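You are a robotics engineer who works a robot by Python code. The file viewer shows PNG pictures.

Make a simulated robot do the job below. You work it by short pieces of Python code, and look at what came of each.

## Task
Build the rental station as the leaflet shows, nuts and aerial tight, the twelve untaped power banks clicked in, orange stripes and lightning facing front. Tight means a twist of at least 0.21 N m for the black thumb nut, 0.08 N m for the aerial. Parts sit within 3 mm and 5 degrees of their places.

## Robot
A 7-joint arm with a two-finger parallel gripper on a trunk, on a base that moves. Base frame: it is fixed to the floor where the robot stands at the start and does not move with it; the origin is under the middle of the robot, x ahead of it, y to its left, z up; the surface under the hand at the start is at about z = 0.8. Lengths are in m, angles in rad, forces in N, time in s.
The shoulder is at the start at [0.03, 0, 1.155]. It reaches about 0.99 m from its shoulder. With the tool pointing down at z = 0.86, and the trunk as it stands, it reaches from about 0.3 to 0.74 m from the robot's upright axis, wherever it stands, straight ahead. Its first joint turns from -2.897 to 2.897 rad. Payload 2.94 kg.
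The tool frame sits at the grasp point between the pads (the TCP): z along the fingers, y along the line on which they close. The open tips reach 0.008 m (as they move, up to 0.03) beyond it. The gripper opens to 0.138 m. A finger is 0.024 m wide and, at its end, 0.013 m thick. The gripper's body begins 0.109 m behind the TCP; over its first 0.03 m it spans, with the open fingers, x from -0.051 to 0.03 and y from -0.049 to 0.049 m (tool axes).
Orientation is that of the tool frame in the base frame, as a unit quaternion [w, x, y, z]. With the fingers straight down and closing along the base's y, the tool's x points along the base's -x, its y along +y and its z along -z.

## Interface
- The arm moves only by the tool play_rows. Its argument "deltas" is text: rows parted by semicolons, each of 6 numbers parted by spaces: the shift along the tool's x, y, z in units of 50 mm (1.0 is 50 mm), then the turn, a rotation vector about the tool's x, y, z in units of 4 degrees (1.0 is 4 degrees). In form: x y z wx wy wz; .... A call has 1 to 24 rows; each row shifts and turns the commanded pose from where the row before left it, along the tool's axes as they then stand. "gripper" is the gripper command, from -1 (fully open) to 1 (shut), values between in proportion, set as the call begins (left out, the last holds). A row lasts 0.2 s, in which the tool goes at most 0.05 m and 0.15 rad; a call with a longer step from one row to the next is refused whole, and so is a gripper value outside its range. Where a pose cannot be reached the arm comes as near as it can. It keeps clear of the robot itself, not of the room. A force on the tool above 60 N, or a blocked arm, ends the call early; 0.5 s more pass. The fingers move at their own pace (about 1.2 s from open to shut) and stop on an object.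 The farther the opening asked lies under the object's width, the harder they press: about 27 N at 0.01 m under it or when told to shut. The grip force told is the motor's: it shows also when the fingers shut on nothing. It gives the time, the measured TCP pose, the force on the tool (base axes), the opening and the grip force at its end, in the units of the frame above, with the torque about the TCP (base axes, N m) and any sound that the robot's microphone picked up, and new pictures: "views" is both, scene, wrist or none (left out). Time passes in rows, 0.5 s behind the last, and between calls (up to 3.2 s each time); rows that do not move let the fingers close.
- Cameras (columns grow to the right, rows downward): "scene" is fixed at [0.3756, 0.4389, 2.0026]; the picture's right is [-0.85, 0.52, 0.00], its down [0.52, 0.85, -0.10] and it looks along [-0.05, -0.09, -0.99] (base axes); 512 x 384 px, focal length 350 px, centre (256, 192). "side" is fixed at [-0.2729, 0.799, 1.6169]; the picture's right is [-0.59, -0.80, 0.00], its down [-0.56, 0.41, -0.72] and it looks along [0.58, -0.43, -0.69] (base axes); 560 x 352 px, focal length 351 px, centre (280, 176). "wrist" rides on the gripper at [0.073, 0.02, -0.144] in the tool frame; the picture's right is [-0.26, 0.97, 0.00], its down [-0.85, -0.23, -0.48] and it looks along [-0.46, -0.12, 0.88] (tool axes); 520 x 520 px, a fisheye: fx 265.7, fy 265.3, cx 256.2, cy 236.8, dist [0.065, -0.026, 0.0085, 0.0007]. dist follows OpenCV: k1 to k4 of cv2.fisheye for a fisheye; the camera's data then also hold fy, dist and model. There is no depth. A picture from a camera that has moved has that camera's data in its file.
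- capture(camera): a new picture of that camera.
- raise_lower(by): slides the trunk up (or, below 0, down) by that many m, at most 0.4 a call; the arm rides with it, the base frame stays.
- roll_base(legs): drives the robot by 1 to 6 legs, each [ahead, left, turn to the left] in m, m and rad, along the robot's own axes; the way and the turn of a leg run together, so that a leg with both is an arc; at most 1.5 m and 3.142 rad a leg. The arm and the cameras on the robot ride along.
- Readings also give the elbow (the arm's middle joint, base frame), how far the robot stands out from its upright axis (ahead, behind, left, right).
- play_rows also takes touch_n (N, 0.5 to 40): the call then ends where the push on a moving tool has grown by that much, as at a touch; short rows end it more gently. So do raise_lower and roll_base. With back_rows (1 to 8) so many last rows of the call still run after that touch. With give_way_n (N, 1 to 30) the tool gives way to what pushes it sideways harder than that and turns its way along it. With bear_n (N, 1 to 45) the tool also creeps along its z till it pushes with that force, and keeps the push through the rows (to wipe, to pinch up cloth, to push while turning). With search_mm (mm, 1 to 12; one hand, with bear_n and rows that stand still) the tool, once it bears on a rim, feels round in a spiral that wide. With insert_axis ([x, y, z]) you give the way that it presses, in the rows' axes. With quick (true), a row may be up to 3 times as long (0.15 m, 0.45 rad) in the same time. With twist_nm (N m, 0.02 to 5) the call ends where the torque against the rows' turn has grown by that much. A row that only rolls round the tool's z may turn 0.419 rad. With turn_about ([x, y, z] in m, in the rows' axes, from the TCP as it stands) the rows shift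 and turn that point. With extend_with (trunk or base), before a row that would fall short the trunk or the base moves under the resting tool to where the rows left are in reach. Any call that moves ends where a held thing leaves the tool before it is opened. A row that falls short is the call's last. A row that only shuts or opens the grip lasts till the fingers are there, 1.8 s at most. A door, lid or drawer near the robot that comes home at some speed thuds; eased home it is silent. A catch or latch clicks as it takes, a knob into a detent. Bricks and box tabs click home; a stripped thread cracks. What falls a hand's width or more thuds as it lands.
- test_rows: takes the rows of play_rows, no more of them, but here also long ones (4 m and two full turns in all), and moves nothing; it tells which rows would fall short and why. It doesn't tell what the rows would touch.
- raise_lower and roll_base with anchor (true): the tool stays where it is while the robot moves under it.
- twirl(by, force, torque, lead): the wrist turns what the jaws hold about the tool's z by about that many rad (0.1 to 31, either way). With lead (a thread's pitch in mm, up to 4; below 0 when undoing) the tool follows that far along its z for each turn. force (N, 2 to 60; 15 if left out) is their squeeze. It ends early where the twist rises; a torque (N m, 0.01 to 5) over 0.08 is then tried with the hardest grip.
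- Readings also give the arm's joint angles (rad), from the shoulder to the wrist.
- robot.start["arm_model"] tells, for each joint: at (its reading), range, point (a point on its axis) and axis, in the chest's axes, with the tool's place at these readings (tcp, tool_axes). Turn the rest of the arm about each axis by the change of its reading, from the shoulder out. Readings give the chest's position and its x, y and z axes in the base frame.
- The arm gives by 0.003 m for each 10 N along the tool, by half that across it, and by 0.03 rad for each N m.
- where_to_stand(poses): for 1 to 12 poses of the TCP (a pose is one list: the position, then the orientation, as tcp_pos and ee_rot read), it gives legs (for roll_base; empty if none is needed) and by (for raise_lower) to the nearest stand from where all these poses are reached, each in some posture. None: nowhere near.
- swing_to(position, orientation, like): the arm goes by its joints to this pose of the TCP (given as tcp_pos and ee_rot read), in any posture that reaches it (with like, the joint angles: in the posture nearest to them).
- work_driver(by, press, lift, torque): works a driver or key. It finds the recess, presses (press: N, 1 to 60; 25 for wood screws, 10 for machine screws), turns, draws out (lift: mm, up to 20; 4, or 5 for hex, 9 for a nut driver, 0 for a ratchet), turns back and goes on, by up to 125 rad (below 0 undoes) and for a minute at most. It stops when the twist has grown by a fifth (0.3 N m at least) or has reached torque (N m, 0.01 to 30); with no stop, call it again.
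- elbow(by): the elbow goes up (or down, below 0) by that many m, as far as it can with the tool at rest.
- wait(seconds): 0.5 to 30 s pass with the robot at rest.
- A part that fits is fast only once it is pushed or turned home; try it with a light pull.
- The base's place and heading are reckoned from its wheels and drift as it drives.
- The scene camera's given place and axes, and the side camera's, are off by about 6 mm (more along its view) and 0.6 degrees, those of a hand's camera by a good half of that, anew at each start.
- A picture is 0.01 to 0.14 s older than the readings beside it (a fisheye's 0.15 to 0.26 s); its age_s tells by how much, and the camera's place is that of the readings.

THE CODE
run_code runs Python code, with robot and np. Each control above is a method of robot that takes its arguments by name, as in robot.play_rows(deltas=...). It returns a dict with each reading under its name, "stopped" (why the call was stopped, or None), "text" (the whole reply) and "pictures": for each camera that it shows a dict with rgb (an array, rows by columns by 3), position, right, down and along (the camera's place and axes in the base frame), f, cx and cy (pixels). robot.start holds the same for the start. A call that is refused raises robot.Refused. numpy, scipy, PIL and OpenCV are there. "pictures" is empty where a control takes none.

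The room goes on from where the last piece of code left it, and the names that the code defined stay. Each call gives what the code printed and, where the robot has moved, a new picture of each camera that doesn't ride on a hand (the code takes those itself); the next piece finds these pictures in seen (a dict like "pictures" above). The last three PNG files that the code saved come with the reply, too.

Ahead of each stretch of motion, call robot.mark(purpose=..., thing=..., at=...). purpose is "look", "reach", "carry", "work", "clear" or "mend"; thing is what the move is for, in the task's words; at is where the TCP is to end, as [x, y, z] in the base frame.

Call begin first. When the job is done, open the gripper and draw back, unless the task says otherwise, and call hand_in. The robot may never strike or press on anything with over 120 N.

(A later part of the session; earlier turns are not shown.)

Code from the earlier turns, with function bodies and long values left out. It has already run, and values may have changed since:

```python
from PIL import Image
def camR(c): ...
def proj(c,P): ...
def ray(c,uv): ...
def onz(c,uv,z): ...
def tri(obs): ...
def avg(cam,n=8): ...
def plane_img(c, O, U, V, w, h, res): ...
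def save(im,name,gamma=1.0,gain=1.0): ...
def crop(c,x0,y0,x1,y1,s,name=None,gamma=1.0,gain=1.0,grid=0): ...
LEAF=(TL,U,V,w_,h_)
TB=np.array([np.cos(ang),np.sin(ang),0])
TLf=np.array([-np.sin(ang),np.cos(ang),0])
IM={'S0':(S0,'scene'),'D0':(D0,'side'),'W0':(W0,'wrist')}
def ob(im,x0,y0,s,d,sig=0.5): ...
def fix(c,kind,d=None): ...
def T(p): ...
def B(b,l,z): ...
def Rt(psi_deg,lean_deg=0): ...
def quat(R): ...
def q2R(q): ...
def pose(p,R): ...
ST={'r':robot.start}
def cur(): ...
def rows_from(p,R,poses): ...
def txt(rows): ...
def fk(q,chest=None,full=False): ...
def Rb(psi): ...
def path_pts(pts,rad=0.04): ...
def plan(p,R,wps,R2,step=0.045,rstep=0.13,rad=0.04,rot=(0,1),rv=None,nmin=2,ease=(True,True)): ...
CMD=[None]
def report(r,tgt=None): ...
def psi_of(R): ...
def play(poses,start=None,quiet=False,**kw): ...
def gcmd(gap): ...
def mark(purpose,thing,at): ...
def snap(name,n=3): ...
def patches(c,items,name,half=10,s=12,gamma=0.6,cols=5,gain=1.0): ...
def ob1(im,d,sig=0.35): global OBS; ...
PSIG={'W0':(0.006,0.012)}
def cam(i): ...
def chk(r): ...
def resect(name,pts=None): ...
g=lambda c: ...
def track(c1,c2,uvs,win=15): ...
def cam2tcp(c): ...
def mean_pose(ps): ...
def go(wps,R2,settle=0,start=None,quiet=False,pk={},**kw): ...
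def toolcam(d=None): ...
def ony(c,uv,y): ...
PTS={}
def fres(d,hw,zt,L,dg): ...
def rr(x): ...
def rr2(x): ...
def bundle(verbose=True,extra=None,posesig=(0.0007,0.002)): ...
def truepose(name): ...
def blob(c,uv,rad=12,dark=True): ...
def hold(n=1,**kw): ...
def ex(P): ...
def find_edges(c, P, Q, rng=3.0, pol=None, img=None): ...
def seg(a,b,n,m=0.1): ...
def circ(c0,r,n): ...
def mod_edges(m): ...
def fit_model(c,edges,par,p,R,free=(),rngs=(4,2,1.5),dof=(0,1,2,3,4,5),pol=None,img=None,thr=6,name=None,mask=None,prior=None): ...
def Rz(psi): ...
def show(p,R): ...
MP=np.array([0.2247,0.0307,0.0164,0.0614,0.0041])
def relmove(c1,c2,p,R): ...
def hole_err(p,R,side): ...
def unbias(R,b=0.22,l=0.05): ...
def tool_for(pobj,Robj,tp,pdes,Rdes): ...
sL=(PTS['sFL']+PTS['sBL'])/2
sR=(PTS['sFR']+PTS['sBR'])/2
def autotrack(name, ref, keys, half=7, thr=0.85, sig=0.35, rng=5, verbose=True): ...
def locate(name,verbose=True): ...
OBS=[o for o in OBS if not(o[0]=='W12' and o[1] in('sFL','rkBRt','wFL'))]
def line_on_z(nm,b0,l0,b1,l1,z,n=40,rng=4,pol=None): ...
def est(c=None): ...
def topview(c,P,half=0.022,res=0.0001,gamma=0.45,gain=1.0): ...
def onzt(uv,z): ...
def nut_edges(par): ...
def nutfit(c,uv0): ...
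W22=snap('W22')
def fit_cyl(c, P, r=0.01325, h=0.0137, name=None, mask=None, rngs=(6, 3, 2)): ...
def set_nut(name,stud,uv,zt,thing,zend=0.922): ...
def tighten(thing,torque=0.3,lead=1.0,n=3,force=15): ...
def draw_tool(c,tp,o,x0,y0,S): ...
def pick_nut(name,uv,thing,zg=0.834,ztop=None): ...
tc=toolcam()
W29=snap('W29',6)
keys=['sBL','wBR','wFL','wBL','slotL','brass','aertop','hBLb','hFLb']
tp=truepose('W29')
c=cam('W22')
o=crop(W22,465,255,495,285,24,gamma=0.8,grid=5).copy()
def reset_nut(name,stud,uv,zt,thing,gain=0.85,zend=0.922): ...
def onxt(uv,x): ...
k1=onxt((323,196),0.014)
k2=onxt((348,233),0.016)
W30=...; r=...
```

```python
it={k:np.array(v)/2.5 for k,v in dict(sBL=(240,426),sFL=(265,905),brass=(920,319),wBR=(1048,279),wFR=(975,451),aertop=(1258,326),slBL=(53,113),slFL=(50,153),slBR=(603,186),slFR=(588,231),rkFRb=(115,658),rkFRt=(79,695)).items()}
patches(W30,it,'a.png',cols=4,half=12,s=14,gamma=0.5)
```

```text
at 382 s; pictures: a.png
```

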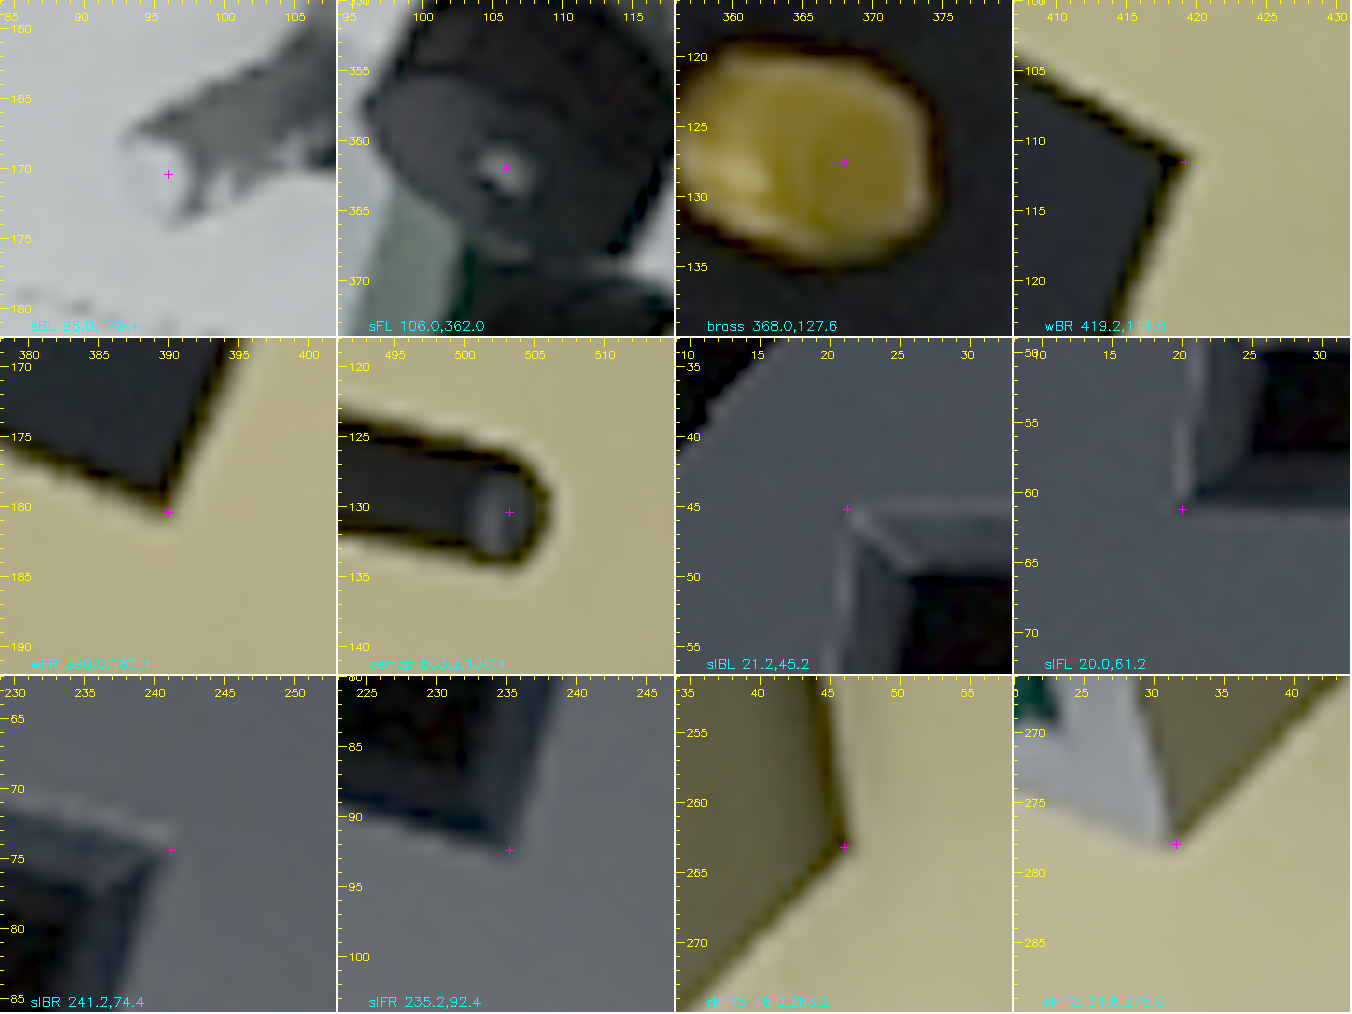

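```python
ob1('W30',dict(sBR=(253.7,212.0),sBL=(95.3,171.0),sFL=(106.0,362.2),brass=(369.0,127.8),wBR=(419.5,111.2),wFR=(390.0,180.7),aertop=(503.0,130.4),rkFRb=(46.3,263.2),rkFRt=(31.5,278.3),slotL=(20.6,53.2),slotR=(238.3,83.0)),0.4); PSIG['W30']=(0.0012,0.003)
bundle(['sBR','sBL','brass','slotL','slotR','wBR','wFR','aertop','nutD'],extra=ex,posesig=(0.0009,0.002)); tc=toolcam()
c=cam('W30'); zw=PTS['slotL'][2]
for k,uv in dict(slBL=(21.2,45.2),slFL=(20,61.2),slBR=(241.3,73.6),slFR=(235.2,92.4),iBL=(25.6,49.7),iFL=(25,57.2),iBR=(235.2,77.3),iFR=(231.8,89.5)).items(): print(k,T(onz(c,uv,zw-(0.002 if k[0]=='i' else 0))))
CMD[0]=truepose('W30'); p0=CMD[0][0]
nd=PTS['nutD']; hov=np.r_[nd[:2],0.864]
wps=[np.r_[p0[:2],1.015],np.r_[hov[:2],1.015],hov]
mark('reach','fourth thumb nut',np.r_[nd[:2],0.834])
r=go(wps,Rt(0),settle=2,pk=dict(rad=[0.035,0.04],step=0.045,rstep=0.145,rot=(0.1,0.68)))
W31=snap('W31'); c=cam('W31')
crop(W31,0,0,520,400,2.5,'a.png',0.6,grid=20)
patches(W31,dict(nutD=proj(c,nd)),'b.png',cols=1,half=24,s=14,gamma=0.45,gain=1.5)
```

```text
wrist [ 1.5298  3.1748  7.4511 -6.9954 -1.0077  1.7438] [0.2133 0.7018 1.4506 1.0831 0.9882 1.1807] cost 122.94706996344019 538
  W0 [ 1.16 -0.19 -1.39 -1.26  0.01 -0.24]
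  W1 [-3.39  5.86  0.15  2.03 -7.69 17.75]
  W3 [ 0.55 -0.37 -0.56  0.51 -0.24 -2.39]
  W4 [-0.1   0.29  0.09  0.82 -0.75  0.56]
  W5 [-0.46 -0.28  0.45  1.08 -1.31  0.56]
  W7 [ 0.04 -0.3  -0.38 -0.72  1.41 -0.33]
  W8 [-0.02 -0.01 -0.36 -0.13  0.8  -0.56]
  W9 [ 0.08  0.81  0.48  0.15 -0.22  0.4 ]
  W11 [ 0.26 -0.62  0.34 -0.19 -0.26  0.74]
  W12 [-0.32 -0.1   0.58 -1.09 -0.17 -0.02]
  W13 [-0.54 -0.24  0.01 -0.45 -1.92 -0.74]
  W14 [ 0.18 -0.42 -0.21  0.17 -0.44  1.07]
  W15 [-0.66  0.06 -0.06 -2.79 -0.72  6.74]
  W16 [ 0.76 -0.48 -0.48  1.32  1.14  0.66]
  W17 [-0.32  0.19  0.08  0.46  0.   -0.3 ]
  W19 [ 0.5   0.32 -0.95 -0.12  0.82 -0.57]
  W21 [ 0.04 -1.15 -1.03  0.08 -0.03 -1.15]
  W22 [ 0.68 -0.98  0.11  0.29  1.93  0.52]
  W24 [ 0.54  0.93  0.16 -0.8  -1.49 -0.09]
  W26 [ 0.17 -1.39 -1.23 -0.28 -0.13  1.65]
  W27 [-0.34 -0.86 -0.85  1.17  1.38 -1.37]
  W28 [-0.34 -0.32  0.72 -0.3  -1.55 -1.17]
  W29 [-0.32 -0.13  0.04 -0.73  1.2   0.81]
  W30 [-0.3   0.2   0.07 -1.55  2.29  0.31]
aertop [ 0.7499 -0.2123  0.8824] [0.7 0.5 1.7] []
brass [ 0.6919 -0.0622  0.9482] [0.5 0.4 1.6] []
nutD [0.7667 0.0685 0.8147] [0.8 1.  1.7] []
sBL [0.6202 0.0815 0.9051] [0.4 0.4 1.6] []
sBR [ 0.6197 -0.0301  0.9048] [0.4 0.4 1.6] []
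slotL [0.6921 0.1225 0.9391] [0.5 0.6 1.6] []
slotR [ 0.692  -0.0017  0.9391] [0.5 0.4 1.6] []
wBR [ 0.7113 -0.0888  0.9387] [0.5 0.4 1.6] []
wFR [ 0.6721 -0.0883  0.9391] [0.5 0.4 1.6] [('W3', [-0.1, 0.8])]
slBL [0.6966 0.123  0.9391]
slFL [0.6876 0.1221 0.9391]
slBR [ 0.6964 -0.0019  0.9391]
slFR [ 0.6875 -0.0017  0.9391]
iBL [0.6942 0.1208 0.9371]
iFL [0.69   0.1204 0.9371]
iBR [0.6942 0.0004 0.9371]
iFR [0.6884 0.0003 0.9371]
t=388.1 T=[0.7676 0.0683 0.8658] psi=-0.12 tilt=[0.15 0.43] F=[-0.6 -0.4 -0.5] M=[ 0.   -0.01  0.01] gap=0.0412 gf=0.1 q7=0.03 stop=None
   err mm [ 0.9  -0.15  1.8 ] deg [ 0.43 -0.15 -0.12]
   mean force: [0.23, -0.13, -0.57] | joints allow a turn about the tool's z of: [3.316, -3.491]
at 388 s; pictures: scene, side, a.png, b.png
```

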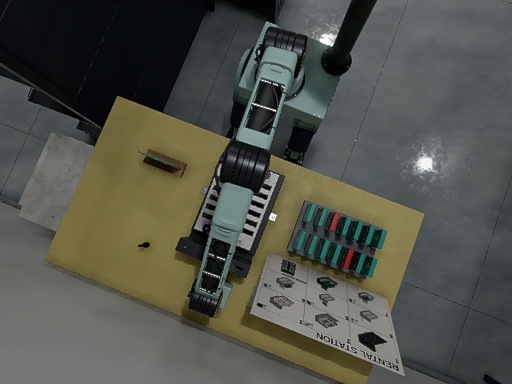

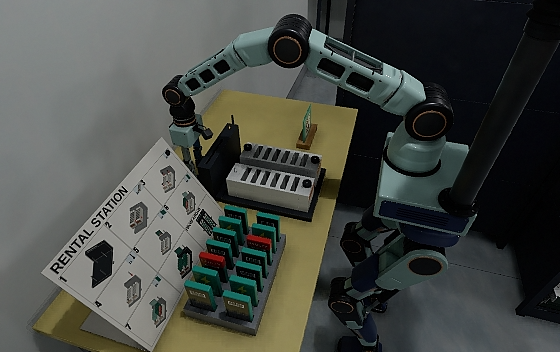

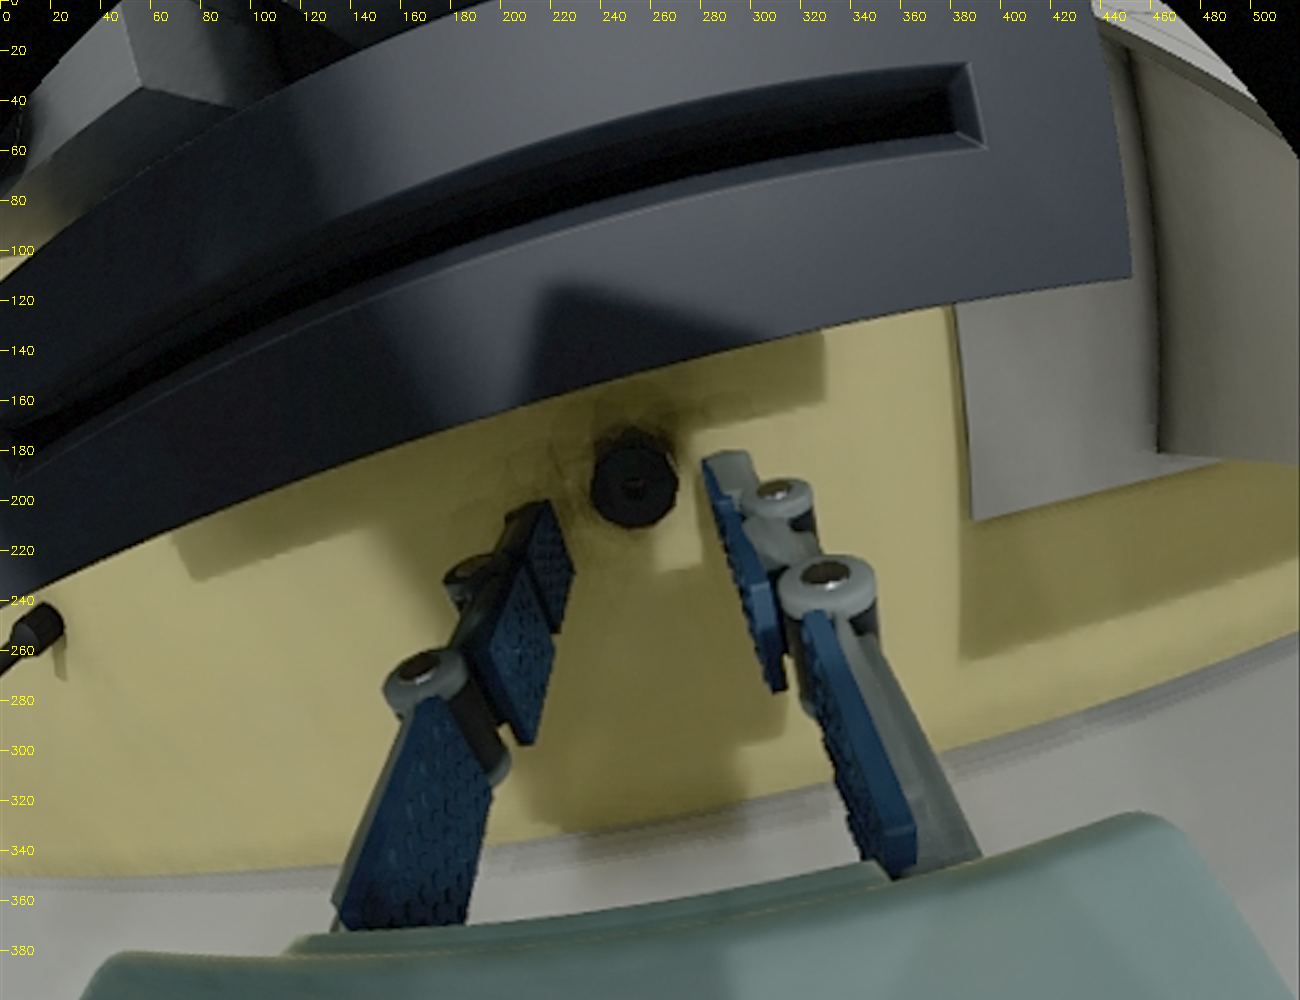

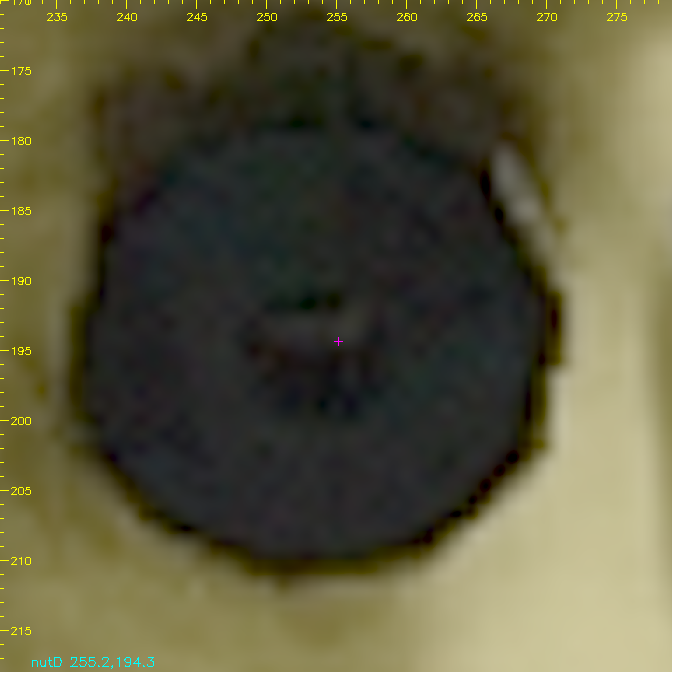

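```python
ob1('W31',dict(nutD=(253.6,195.0),wBL=(452.8,111.2),slotL=(391.6,42.3)),0.6); locate('W31')
r=pick_nut('W31',(253.6,195.0),'fourth thumb nut',zg=PTS['nutB'][2]+0.0195)
if abs(r['finger_gap']-0.0265)<0.003:
    s_=PTS['sBL']; tgt=np.r_[s_[:2],0.945]; p0=CMD[0][0]
    mark('carry','fourth thumb nut',np.r_[s_[:2],0.928])
    r=go([np.r_[p0[:2],1.005],np.r_[tgt[:2],1.005],tgt],Rt(0),settle=2,pk=dict(rad=[0.03,0.03],step=0.04))
    W32=snap('W32',6)
    crop(W32,0,0,520,400,2.5,'a.png',0.7,grid=20)
    crop(W32,225,180,285,240,16,'b.png',0.5,gain=2.5,grid=10)
    c=cam('W32'); it={k:proj(c,PTS[k]) for k in ['sBR','wFR','wBR','wFL','wBL','slotL','slotR','brass','aertop','hBLb','hFLb','rkBRt','tabL']}
    patches(W32,it,'c.png',cols=6)
```

```text
W31 [ 0.16 -0.6  -0.94 -0.24  2.82 -0.79] n 3 rms 1.2
shift [ -0.82   0.24 -31.5 ]
t=390.1 T=[0.767  0.0682 0.8321] psi=-0.01 tilt=[-0.22 -0.29] F=[-0.3  0.6  0.1] M=[-0.01  0.05  0.03] gap=0.0269 gf=26.9 q7=0.04 stop=None
   err mm [ 0.65  0.21 -2.06] deg [-0.29  0.22 -0.01]
   mean force: [0.08, 0.12, 0.22] | joints allow a turn about the tool's z of: [3.316, -3.491]
t=392.8 T=[0.6192 0.0842 0.9448] psi=0.10 tilt=[-0.22 -0.29] F=[-0.4 -0.3 -0.4] M=[ 0.03 -0.04 -0.02] gap=0.0269 gf=27.9 q7=0.07 stop=None
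   err mm [-1.    2.73 -0.2 ] deg [-0.29  0.22  0.1 ]
   mean force: [0.43, -0.01, -0.18] | joints allow a turn about the tool's z of: [3.665, -4.014]
at 393 s; pictures: scene, side, a.png, b.png, c.png
```

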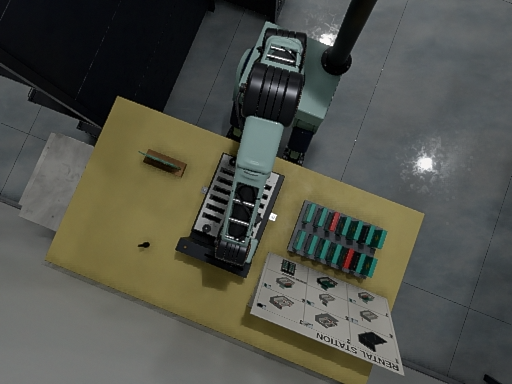

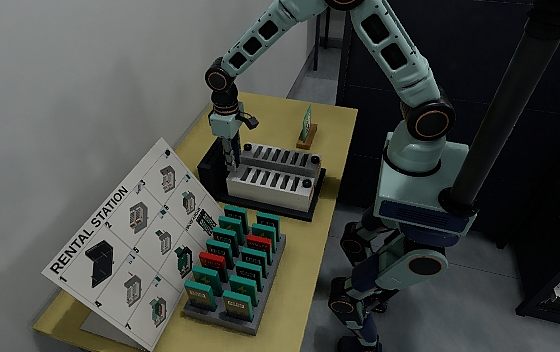

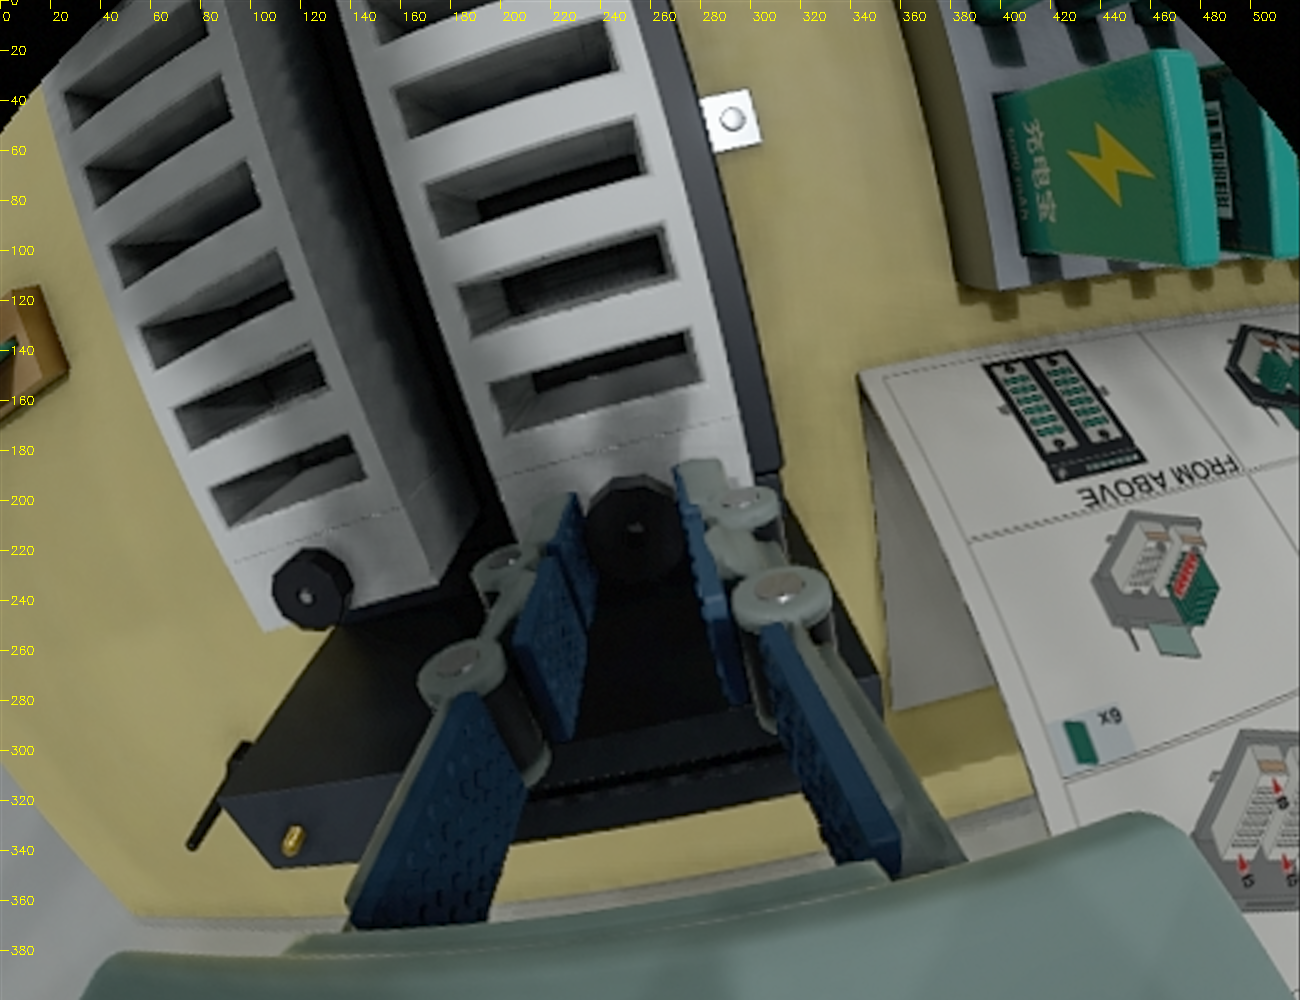

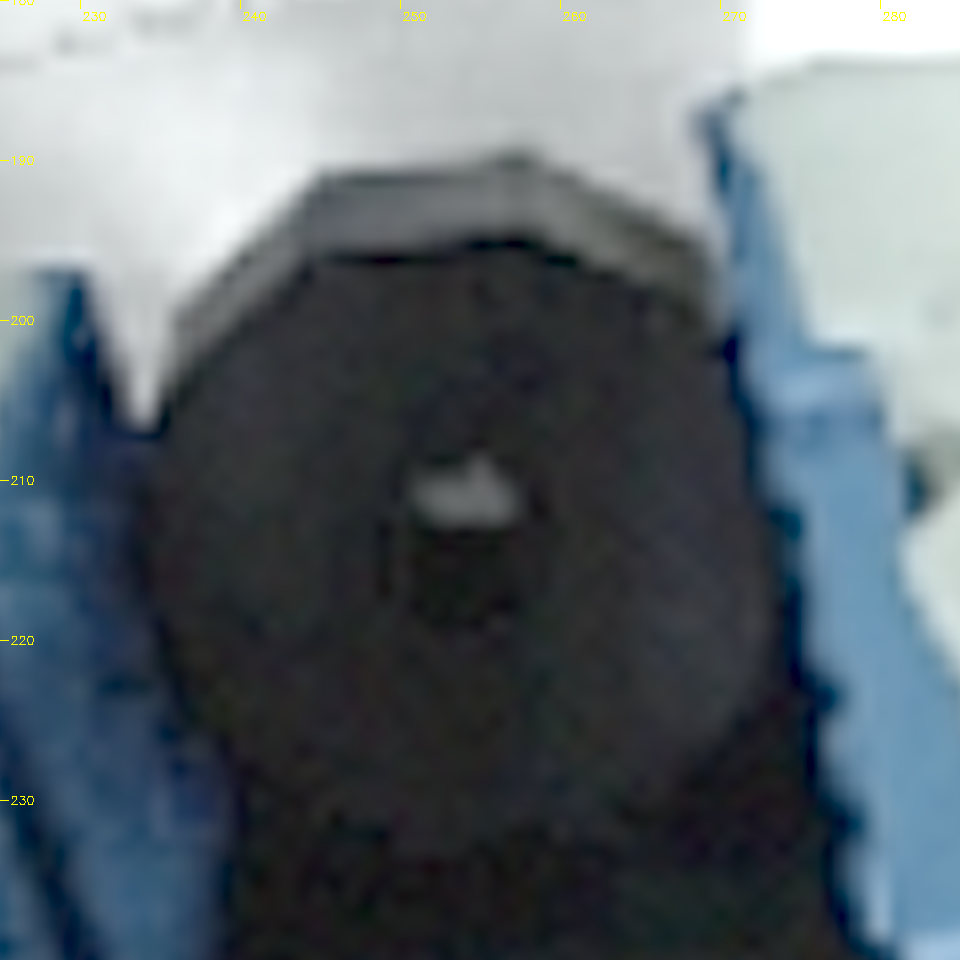

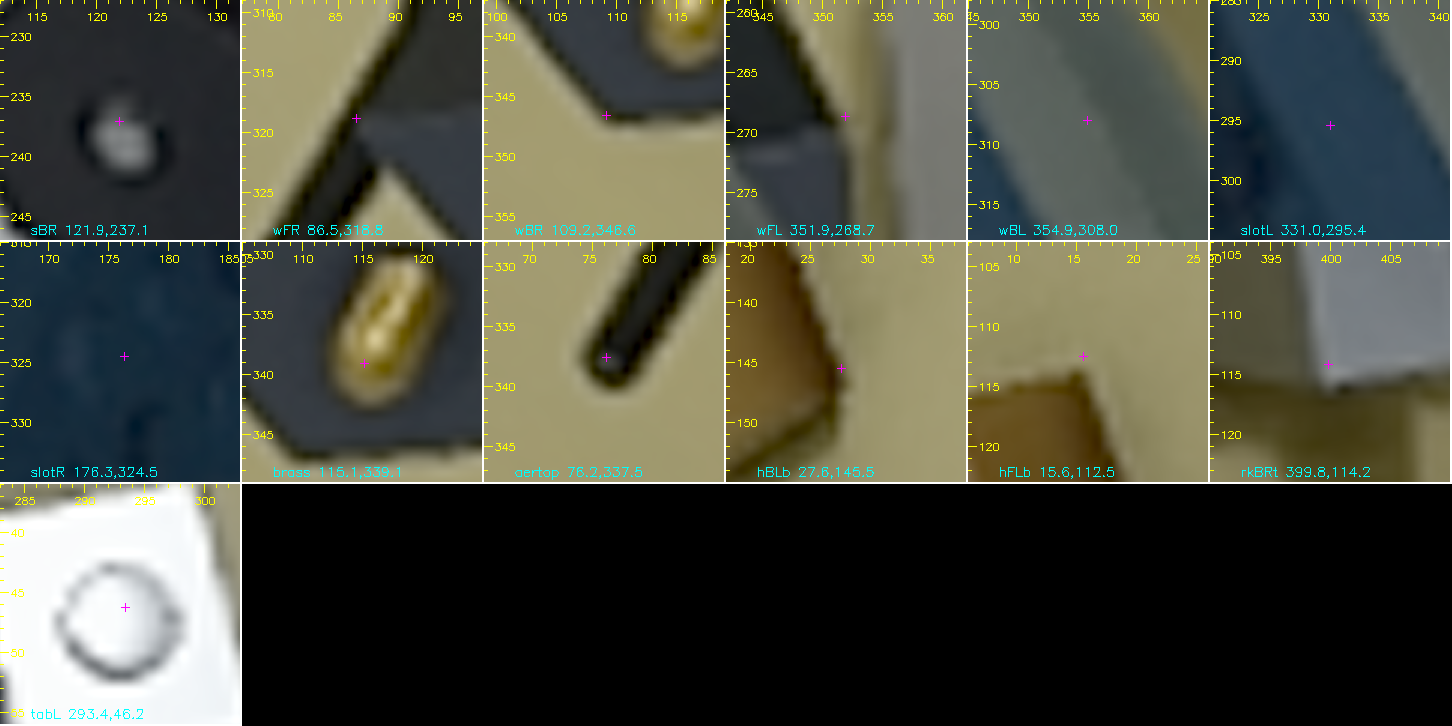

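```python
ob1('W32',dict(sBR=(122.3,239.1),wFR=(86.8,319.4),wBR=(109.7,347.3),wFL=(352.2,269.8),brass=(115.6,340.0),aertop=(76.4,338.1),hBLb=(27.9,147.0),hFLb=(15.6,113.7),rkBRt=(399.3,116.3),tabL=(293.0,47.3)),0.4)
bundle(['sBR','sBL','brass'],extra=ex,posesig=(0.0009,0.002)); tc=toolcam()
TL_,U_,V_,w_,h_=LEAF
a=plane_img(cam('W32'),TL_+U_*0.27+V_*0.02,U_,V_,0.16,0.19,0.00015); save(a,'a.png',0.8)
a=plane_img(cam('W3'),TL_+U_*0.27+V_*0.02,U_,V_,0.16,0.19,0.00015); save(a,'b.png',0.8)
crop(W32,470,285,520,370,12,'c.png',0.8)
```

```text
wrist [ 1.5517  3.2038  7.3608 -6.7538 -1.1512  2.0793] [0.2059 0.7006 1.452  1.0535 0.9348 1.124 ] cost 130.60611971956843 564
  W0 [ 1.41 -0.15 -1.54 -1.31 -0.22 -0.3 ]
  W1 [-2.92  6.25  0.14  2.31 -8.02 17.81]
  W3 [ 0.55 -0.25 -0.51  0.4  -0.23 -2.31]
  W4 [-0.19  0.28  0.15  0.71 -0.92  0.49]
  W5 [-0.55 -0.26  0.53  1.06 -1.43  0.53]
  W7 [ 0.09 -0.17 -0.34 -0.78  1.44 -0.3 ]
  W8 [ 0.04  0.08 -0.27 -0.19  0.79 -0.55]
  W9 [-0.05  0.79  0.48  0.22 -0.39  0.36]
  W11 [ 0.32 -0.58  0.41 -0.35 -0.44  0.7 ]
  W12 [-0.31 -0.04  0.63 -1.22 -0.22 -0.01]
  W13 [-0.53 -0.18  0.06 -0.58 -1.98 -0.73]
  W14 [ 0.19 -0.36 -0.16  0.05 -0.49  1.07]
  W15 [-0.67  0.13  0.03 -2.81 -0.77  6.8 ]
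  W16 [ 0.76 -0.5  -0.41  1.3   1.11  0.64]
  W17 [-0.31  0.18  0.1   0.49 -0.01 -0.28]
  W19 [ 0.51  0.35 -0.93 -0.17  0.84 -0.61]
  W21 [-0.04 -1.12 -0.84  0.37  0.09 -0.63]
  W22 [ 0.73 -0.95  0.14  0.4   1.77  0.55]
  W24 [ 0.6   0.99  0.17 -0.85 -1.45 -0.12]
  W26 [ 0.12 -1.47 -1.22 -0.47 -0.21  1.57]
  W27 [-0.58 -0.9  -0.39  1.11  0.99 -1.87]
  W28 [-0.37 -0.2   0.87 -0.29 -1.65 -1.03]
  W29 [-0.35 -0.    0.19 -0.71  1.12  0.93]
  W30 [-0.15  0.08  0.08 -1.67  1.94  0.37]
  W31 [ 0.15 -0.26 -0.82 -0.09  1.05 -0.33]
  W32 [ 0.01 -0.69 -0.62  1.15  0.34  0.7 ]
brass [ 0.6921 -0.0623  0.9481] [0.5 0.4 1.6] []
sBL [0.6205 0.0815 0.905 ] [0.4 0.4 1.6] []
sBR [ 0.6199 -0.0302  0.9048] [0.4 0.3 1.6] []
at 393 s; pictures: a.png, b.png, c.png
```

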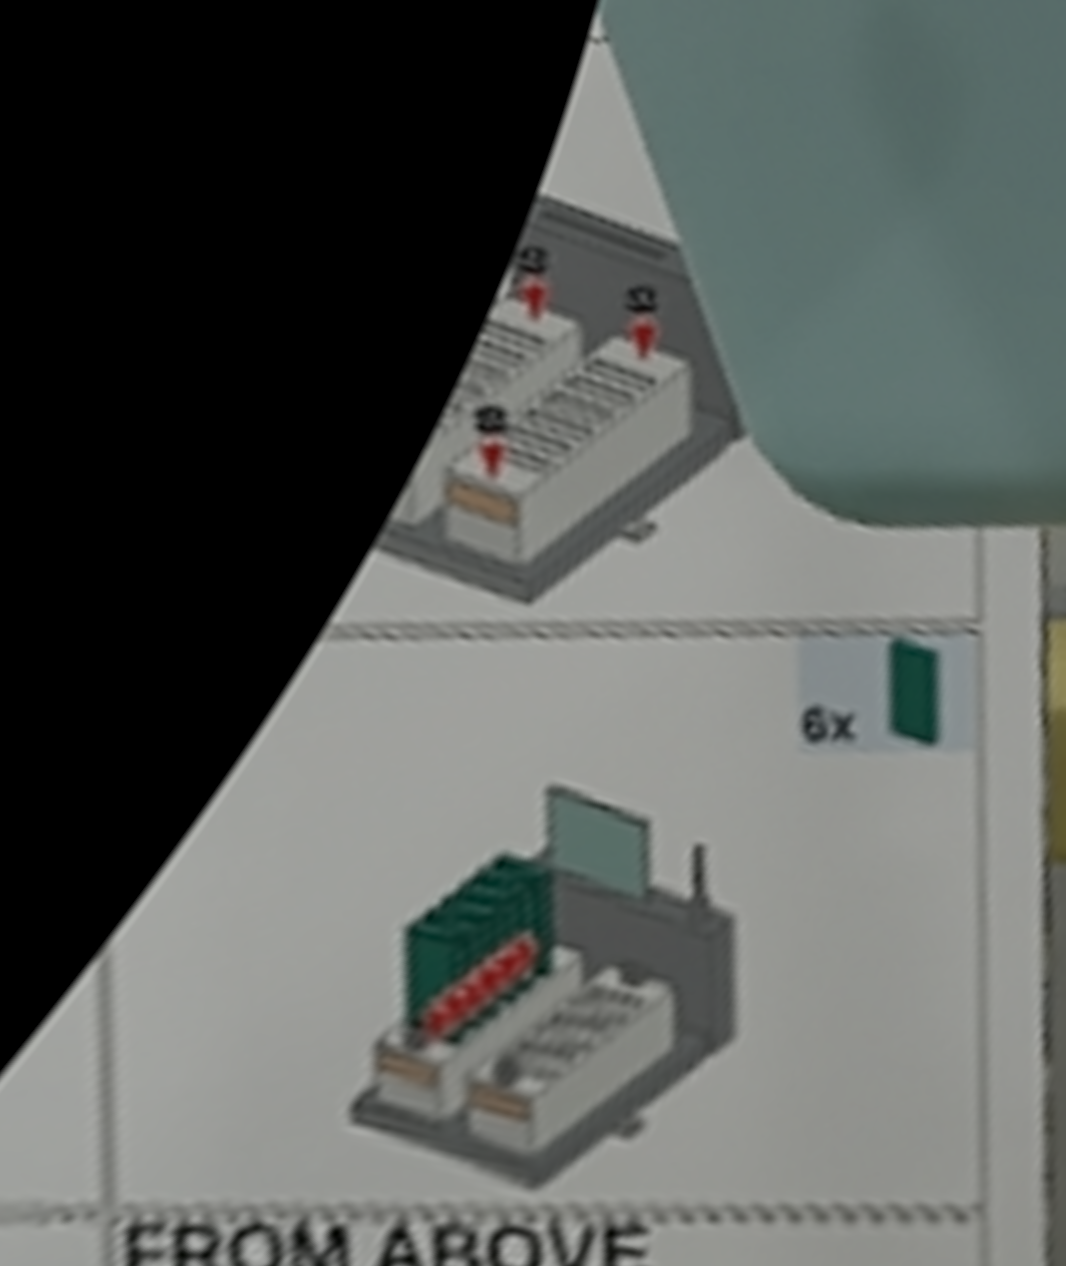

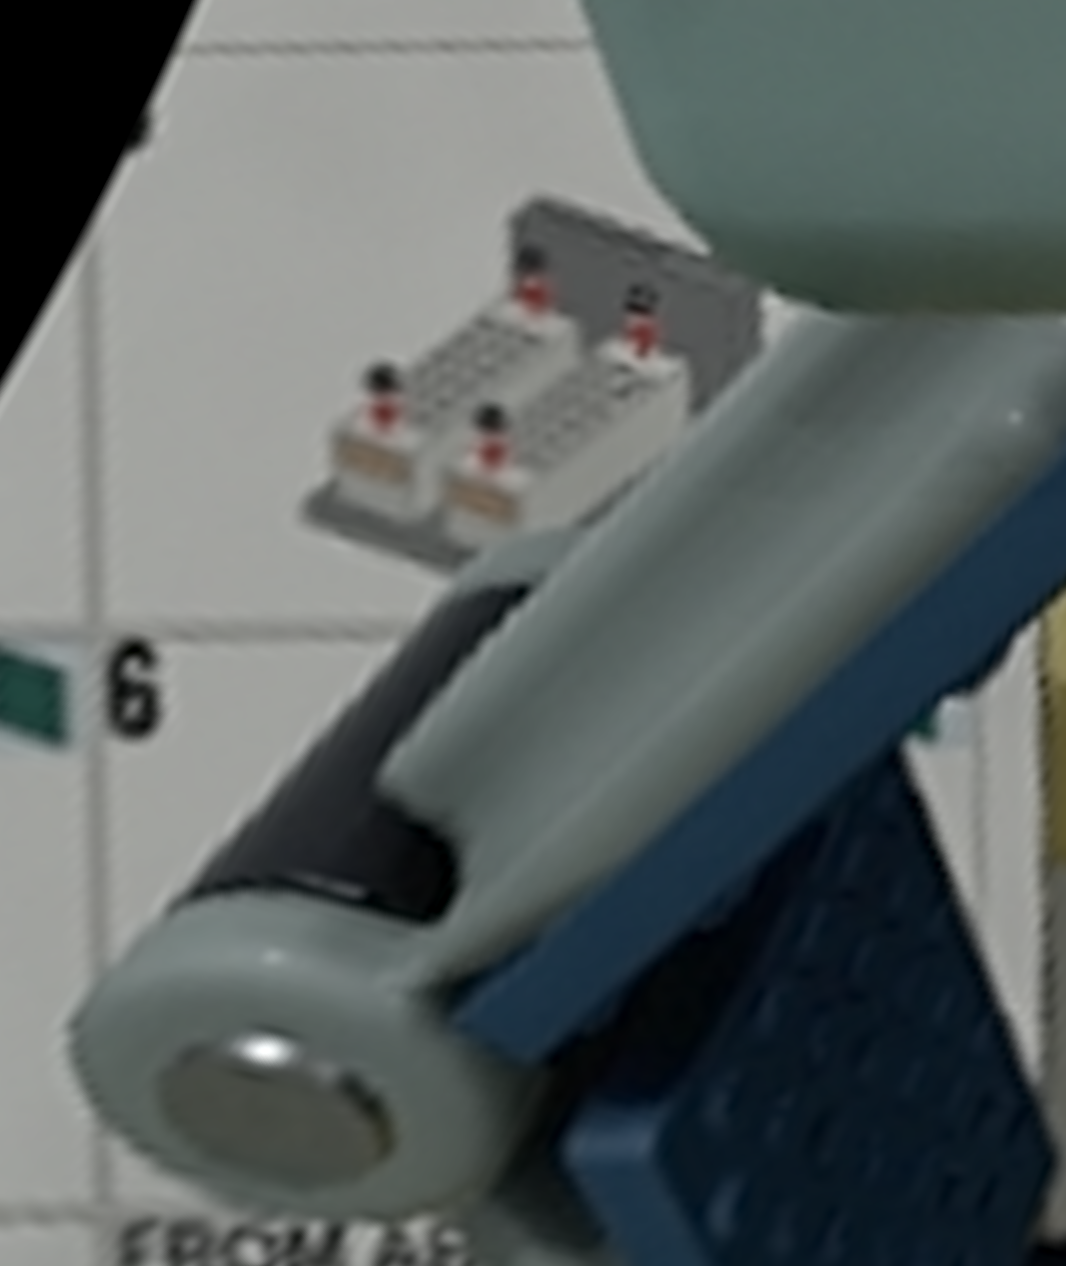

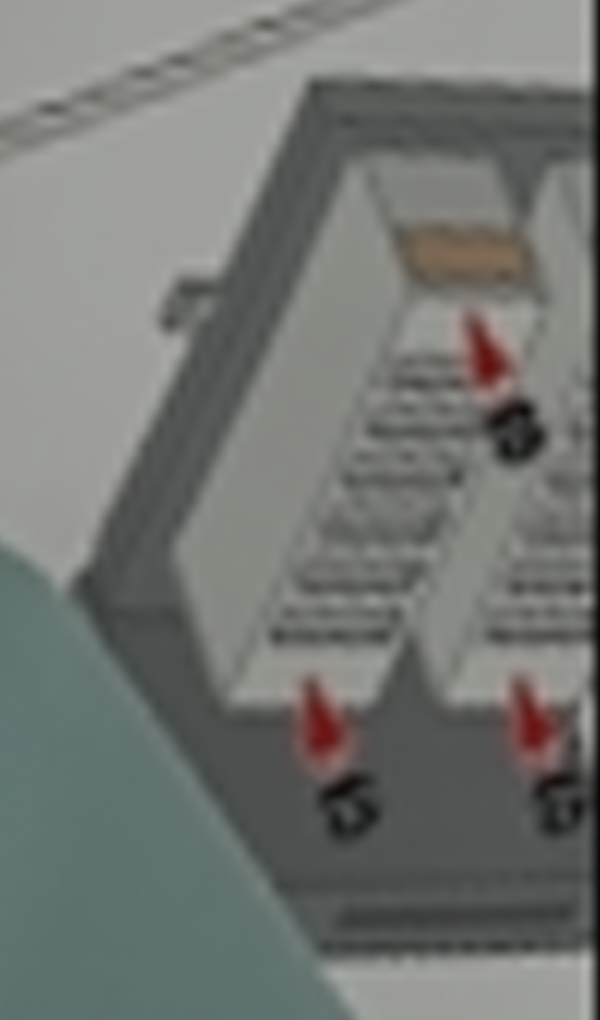

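```python
tp=truepose('W32'); n_t=onzt((254.2,214.0),0.0176); print('nut',n_t*1000,'stud',tp[1].T@(PTS['sBL']-tp[0])*1000)
Ra=Rt(psi_of(tp[1])); pa=np.r_[(PTS['sBL']-Ra@(n_t+[0,0,0.0137]))[:2],0.940]
mark('carry','fourth thumb nut',np.r_[pa[:2],0.927])
r=play([((tp[0]+pa)/2,Ra),(pa,Ra),(pa,Ra),(pa,Ra)],start=tp)
W33=snap('W33',4)
autotrack('W33','W32',['sBR','wFR','wBR','wFL','brass','aertop','hBLb','hFLb','rkBRt','tabL'],half=6,thr=0.85); locate('W33')
tp=truepose('W33'); e=PTS['sBL']-(tp[0]+tp[1]@(n_t+[0,0,0.0137])); print('error',T(e)*1000)
e[2]=0
if np.linalg.norm(e)<0.002:
    pa=tp[0]+0.7*e
    r=play([(np.r_[pa[:2],z],tp[1]) for z in np.arange(pa[2]-0.001,0.920,-0.002)],start=tp,touch_n=4)
```

```text
nut [-0.062   0.2142 17.6   ] stud [-1.2385 -2.4833 39.5933]
t=393.7 T=[0.6212 0.0803 0.9381] psi=-0.27 tilt=[-0.29 -0.14] F=[0.3 1.  0.2] M=[ 0.01  0.03 -0.03] gap=0.0269 gf=26.5 q7=0.07 stop=None
   err mm [ 0.82 -0.91 -1.9 ] deg [-0.14  0.29 -0.27]
   mean force: [-0.07, 0.43, -0.27] | joints allow a turn about the tool's z of: [3.665, -4.014]
sBR [ 0.99 -0.25 -0.35]; wFR [ 1.   -0.75  0.25]; wBR [ 1.  -0.5  0.6]; wFL [ 0.91 -1.35 -6.7 ]; brass [ 0.98 -0.15  0.4 ]; aertop [ 1.   -0.4   0.25]; hBLb [ 1.   -0.65 -0.9 ]; hFLb [ 1.   -0.65 -1.1 ]; rkBRt [ 0.99  1.9  -1.1 ]; tabL [ 0.96  1.4  -1.9 ]; 
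W33 [-0.45  0.16  1.49 -1.3   0.17 -0.08] n 10 rms 4.41
error [-0.4815  0.8849 -3.7496]
t=395.1 T=[0.6213 0.0814 0.9372] psi=-0.27 tilt=[-0.29 -0.14] F=[-0.3  0.6  0.3] M=[ 0.01 -0.02 -0.03] gap=0.0269 gf=26.9 q7=0.07 stop=stopped in row 4: the force on the tool changed by as much as was asked; the commanded pose now lies on the row's line, as far along as the tool got
   err mm [ 0.65  0.31 16.14] deg [ 0.09  0.14 -0.26]
   joints allow a turn about the tool's z of: [3.665, -4.014] | stopped in row 4: the force on the tool changed by as much as was asked; the commanded pose now lies on the row's line, as far along as the tool got
at 395 s; pictures: scene, side
```

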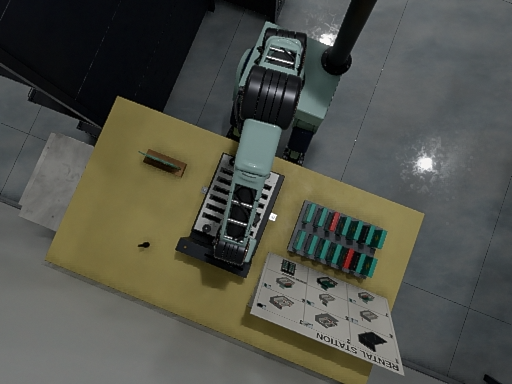

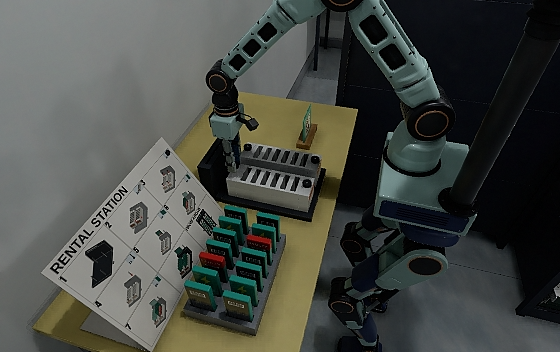

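```python
OBS=[o for o in OBS if not(o[0]=='W33' and o[1]=='wFL')]; locate('W33')
r=robot.wait(seconds=0.5); ST['r']=r; report(r)
W34=snap('W34',6)
autotrack('W34','W32',['sBR','wFR','wBR','brass','aertop','hBLb','hFLb','rkBRt','tabL'],half=6,thr=0.85); locate('W34')
for nm in ('W32','W33','W34'):
    tp=truepose(nm); e=PTS['sBL']-(tp[0]+tp[1]@(n_t+[0,0,0.0137])); print(nm,T(tp[0]),'error',T(e)*1000)
    c=cam(nm)
    pL,RL,_,q=fit_model(c,mod_edges,MP,np.r_[sL[:2],0.8885],Rz(-0.5),pol=1.0,dof=(0,1,2,5),mask=lambda uv:(uv[:,1]<180)); print('  left',show(pL,RL),q)
    pR,RR,_,q=fit_model(c,mod_edges,MP,np.r_[sR[:2],0.8885],Rz(-0.2),pol=1.0,dof=(0,1,2,5),mask=lambda uv:(uv[:,1]<215)); print('  right',show(pR,RR),q)
Image.fromarray(np.hstack([crop(IM[n][0],235,195,275,232,12,gamma=0.5,gain=2.5,grid=5) for n in ('W32','W33','W34')])).save('a.png')
for i,k,uv,s in OBS:
    if k=='sBL': print(i,np.round(proj(cam(i),PTS[k])-uv,2))
```

```text
W33 [-0.56 -0.1   1.87 -1.51 -0.35 -0.74] n 9 rms 0.68
t=395.6 T=[0.6213 0.0814 0.9372] psi=-0.27 tilt=[-0.29 -0.14] F=[-0.5 -0.2  0.6] M=[0.05 0.01 0.01] gap=0.0269 gf=27.3 q7=0.07 stop=None
   mean force: [-0.5, 0.04, 0.02]
sBR [0.97 1.6  1.15]; wFR [1.   1.25 1.  ]; wBR [1.   1.4  1.25]; brass [0.97 1.65 1.25]; aertop [1. 1. 1.]; hBLb [1.   0.85 0.6 ]; hFLb [1.   0.75 0.65]; rkBRt [0.99 1.9  0.9 ]; tabL [0.96 1.7  0.35]; 
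W34 [-0.93 -0.93  0.21  0.36 -2.04 -0.03] n 9 rms 0.68
W32 [0.6194 0.0841 0.9446] error [ 1.1422 -2.7269 -8.2885]
  left [0.5079 0.0816 0.8884] yaw -0.46 tilt(b,l of up) [0. 0.] (147, 0.15)
  right [ 0.5074 -0.0293  0.8886] yaw 0.01 tilt(b,l of up) [0. 0.] (194, 0.17)
W33 [0.6209 0.0803 0.9396] error [-0.4085  1.0933 -3.3162]
  left [0.5076 0.082  0.8888] yaw -0.45 tilt(b,l of up) [0. 0.] (137, 0.15)
  right [ 0.5072 -0.029   0.8889] yaw 0.04 tilt(b,l of up) [0. 0.] (188, 0.17)
W34 [0.6206 0.081  0.937 ] error [-0.0855  0.3905 -0.7049]
  left [0.5077 0.0816 0.8887] yaw -0.38 tilt(b,l of up) [0. 0.] (139, 0.15)
  right [ 0.5073 -0.0293  0.8888] yaw 0.07 tilt(b,l of up) [0. 0.] (189, 0.17)
S0 [-0.21 -0.01]
D0 [-0.04  0.41]
W0 [ 0.2 -0.4]
W1 [-0.18  0.44]
W3 [-0.1  -0.35]
W15 [-0.07  0.06]
W28 [-0.04  0.  ]
W29 [-0.   -0.07]
W30 [-0.04 -0.17]
at 396 s; pictures: scene, side, a.png
```

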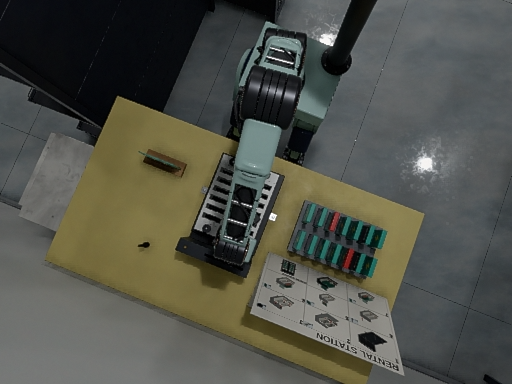

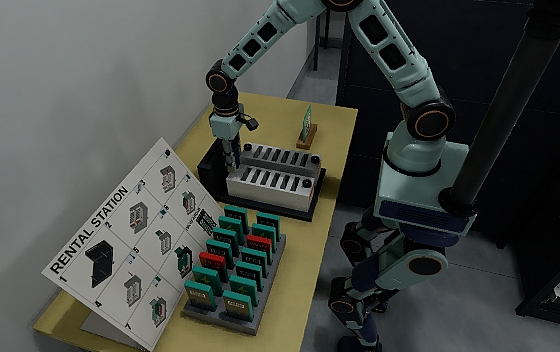

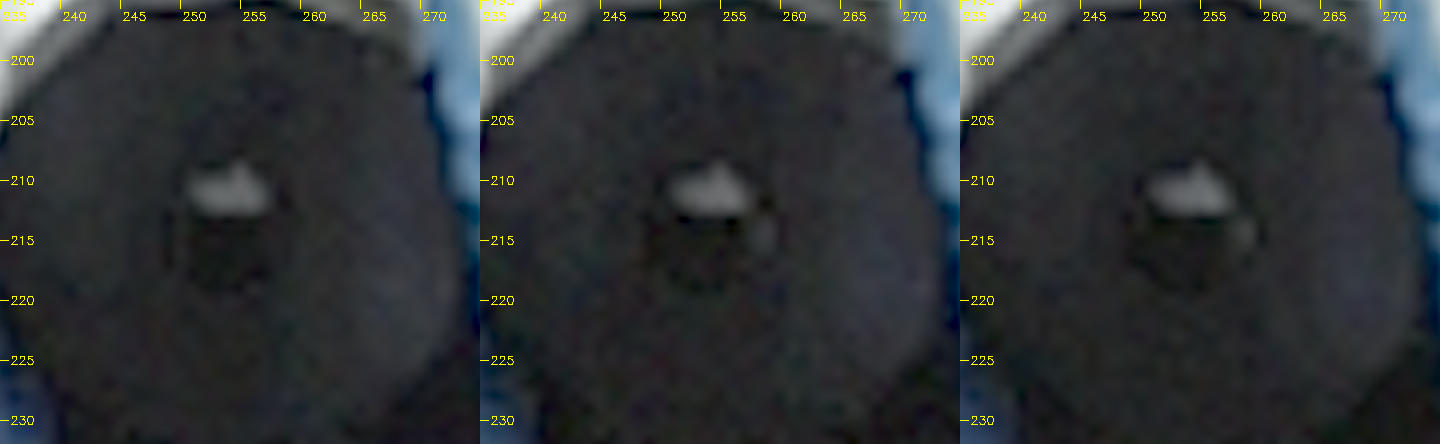

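```python
tp=truepose('W34'); pa=tp[0]+0.0009*TLf-0.0001*TB+[0,0,0.001]
poses=[(pa,tp[1])]+[(np.r_[pa[:2],z],tp[1]) for z in np.arange(pa[2]-0.0015,0.920,-0.002)]
mark('mend','fourth thumb nut',np.r_[pa[:2],0.927])
r=play(poses,start=tp,touch_n=4)
```

```text
t=397.0 T=[0.6212 0.0817 0.9369] psi=-0.27 tilt=[-0.29 -0.14] F=[ 0.   0.9 -0.5] M=[ 0.02 -0.01 -0.03] gap=0.0269 gf=27.0 q7=0.07 stop=stopped in row 4: the force on the tool changed by as much as was asked; the commanded pose now lies on the row's line, as far along as the tool got
   err mm [ 0.75 -0.18 16.39] deg [ 0.08  0.09 -0.3 ]
   joints allow a turn about the tool's z of: [3.665, -4.014] | stopped in row 4: the force on the tool changed by as much as was asked; the commanded pose now lies on the row's line, as far along as the tool got
at 397 s; pictures: scene, side
```

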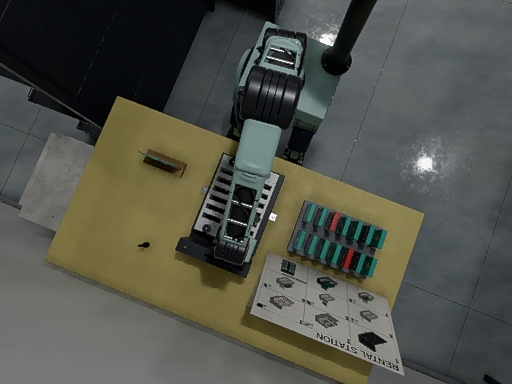

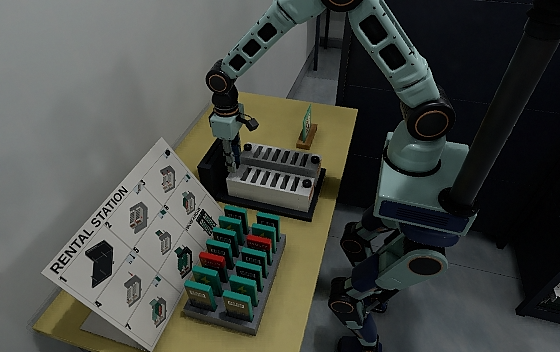

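```python
mark('mend','fourth thumb nut',np.r_[pa[:2],0.927])
r=robot.play_rows(deltas='0 0 0 0 0 0;0 0 0 0 0 0;0 0 0 0 0 0',bear_n=5,search_mm=2); ST['r']=r; report(r)
W35=snap('W35',6); crop(W35,190,160,320,260,8,'a.png',0.45,grid=10)
```

```text
t=414.9 T=[0.621  0.0816 0.9262] psi=-0.12 tilt=[-0.11 -0.69] F=[-1.9 -1.6  2.8] M=[0.01 0.   0.05] gap=0.0259 gf=27.2 q7=0.08 stop=stopped in row 3: it sank and bears again, or is held from two sides; the commanded pose is now the measured one
   mean force: [-0.7, -0.66, 4.08] | joints allow a turn about the tool's z of: [3.665, -4.014] | the tool went since the first touch: [-0.0001, 0.0003, -0.0005] | stopped in row 3: it sank and bears again, or is held from two sides; the commanded pose is now the measured one
at 415 s; pictures: scene, side, a.png
```

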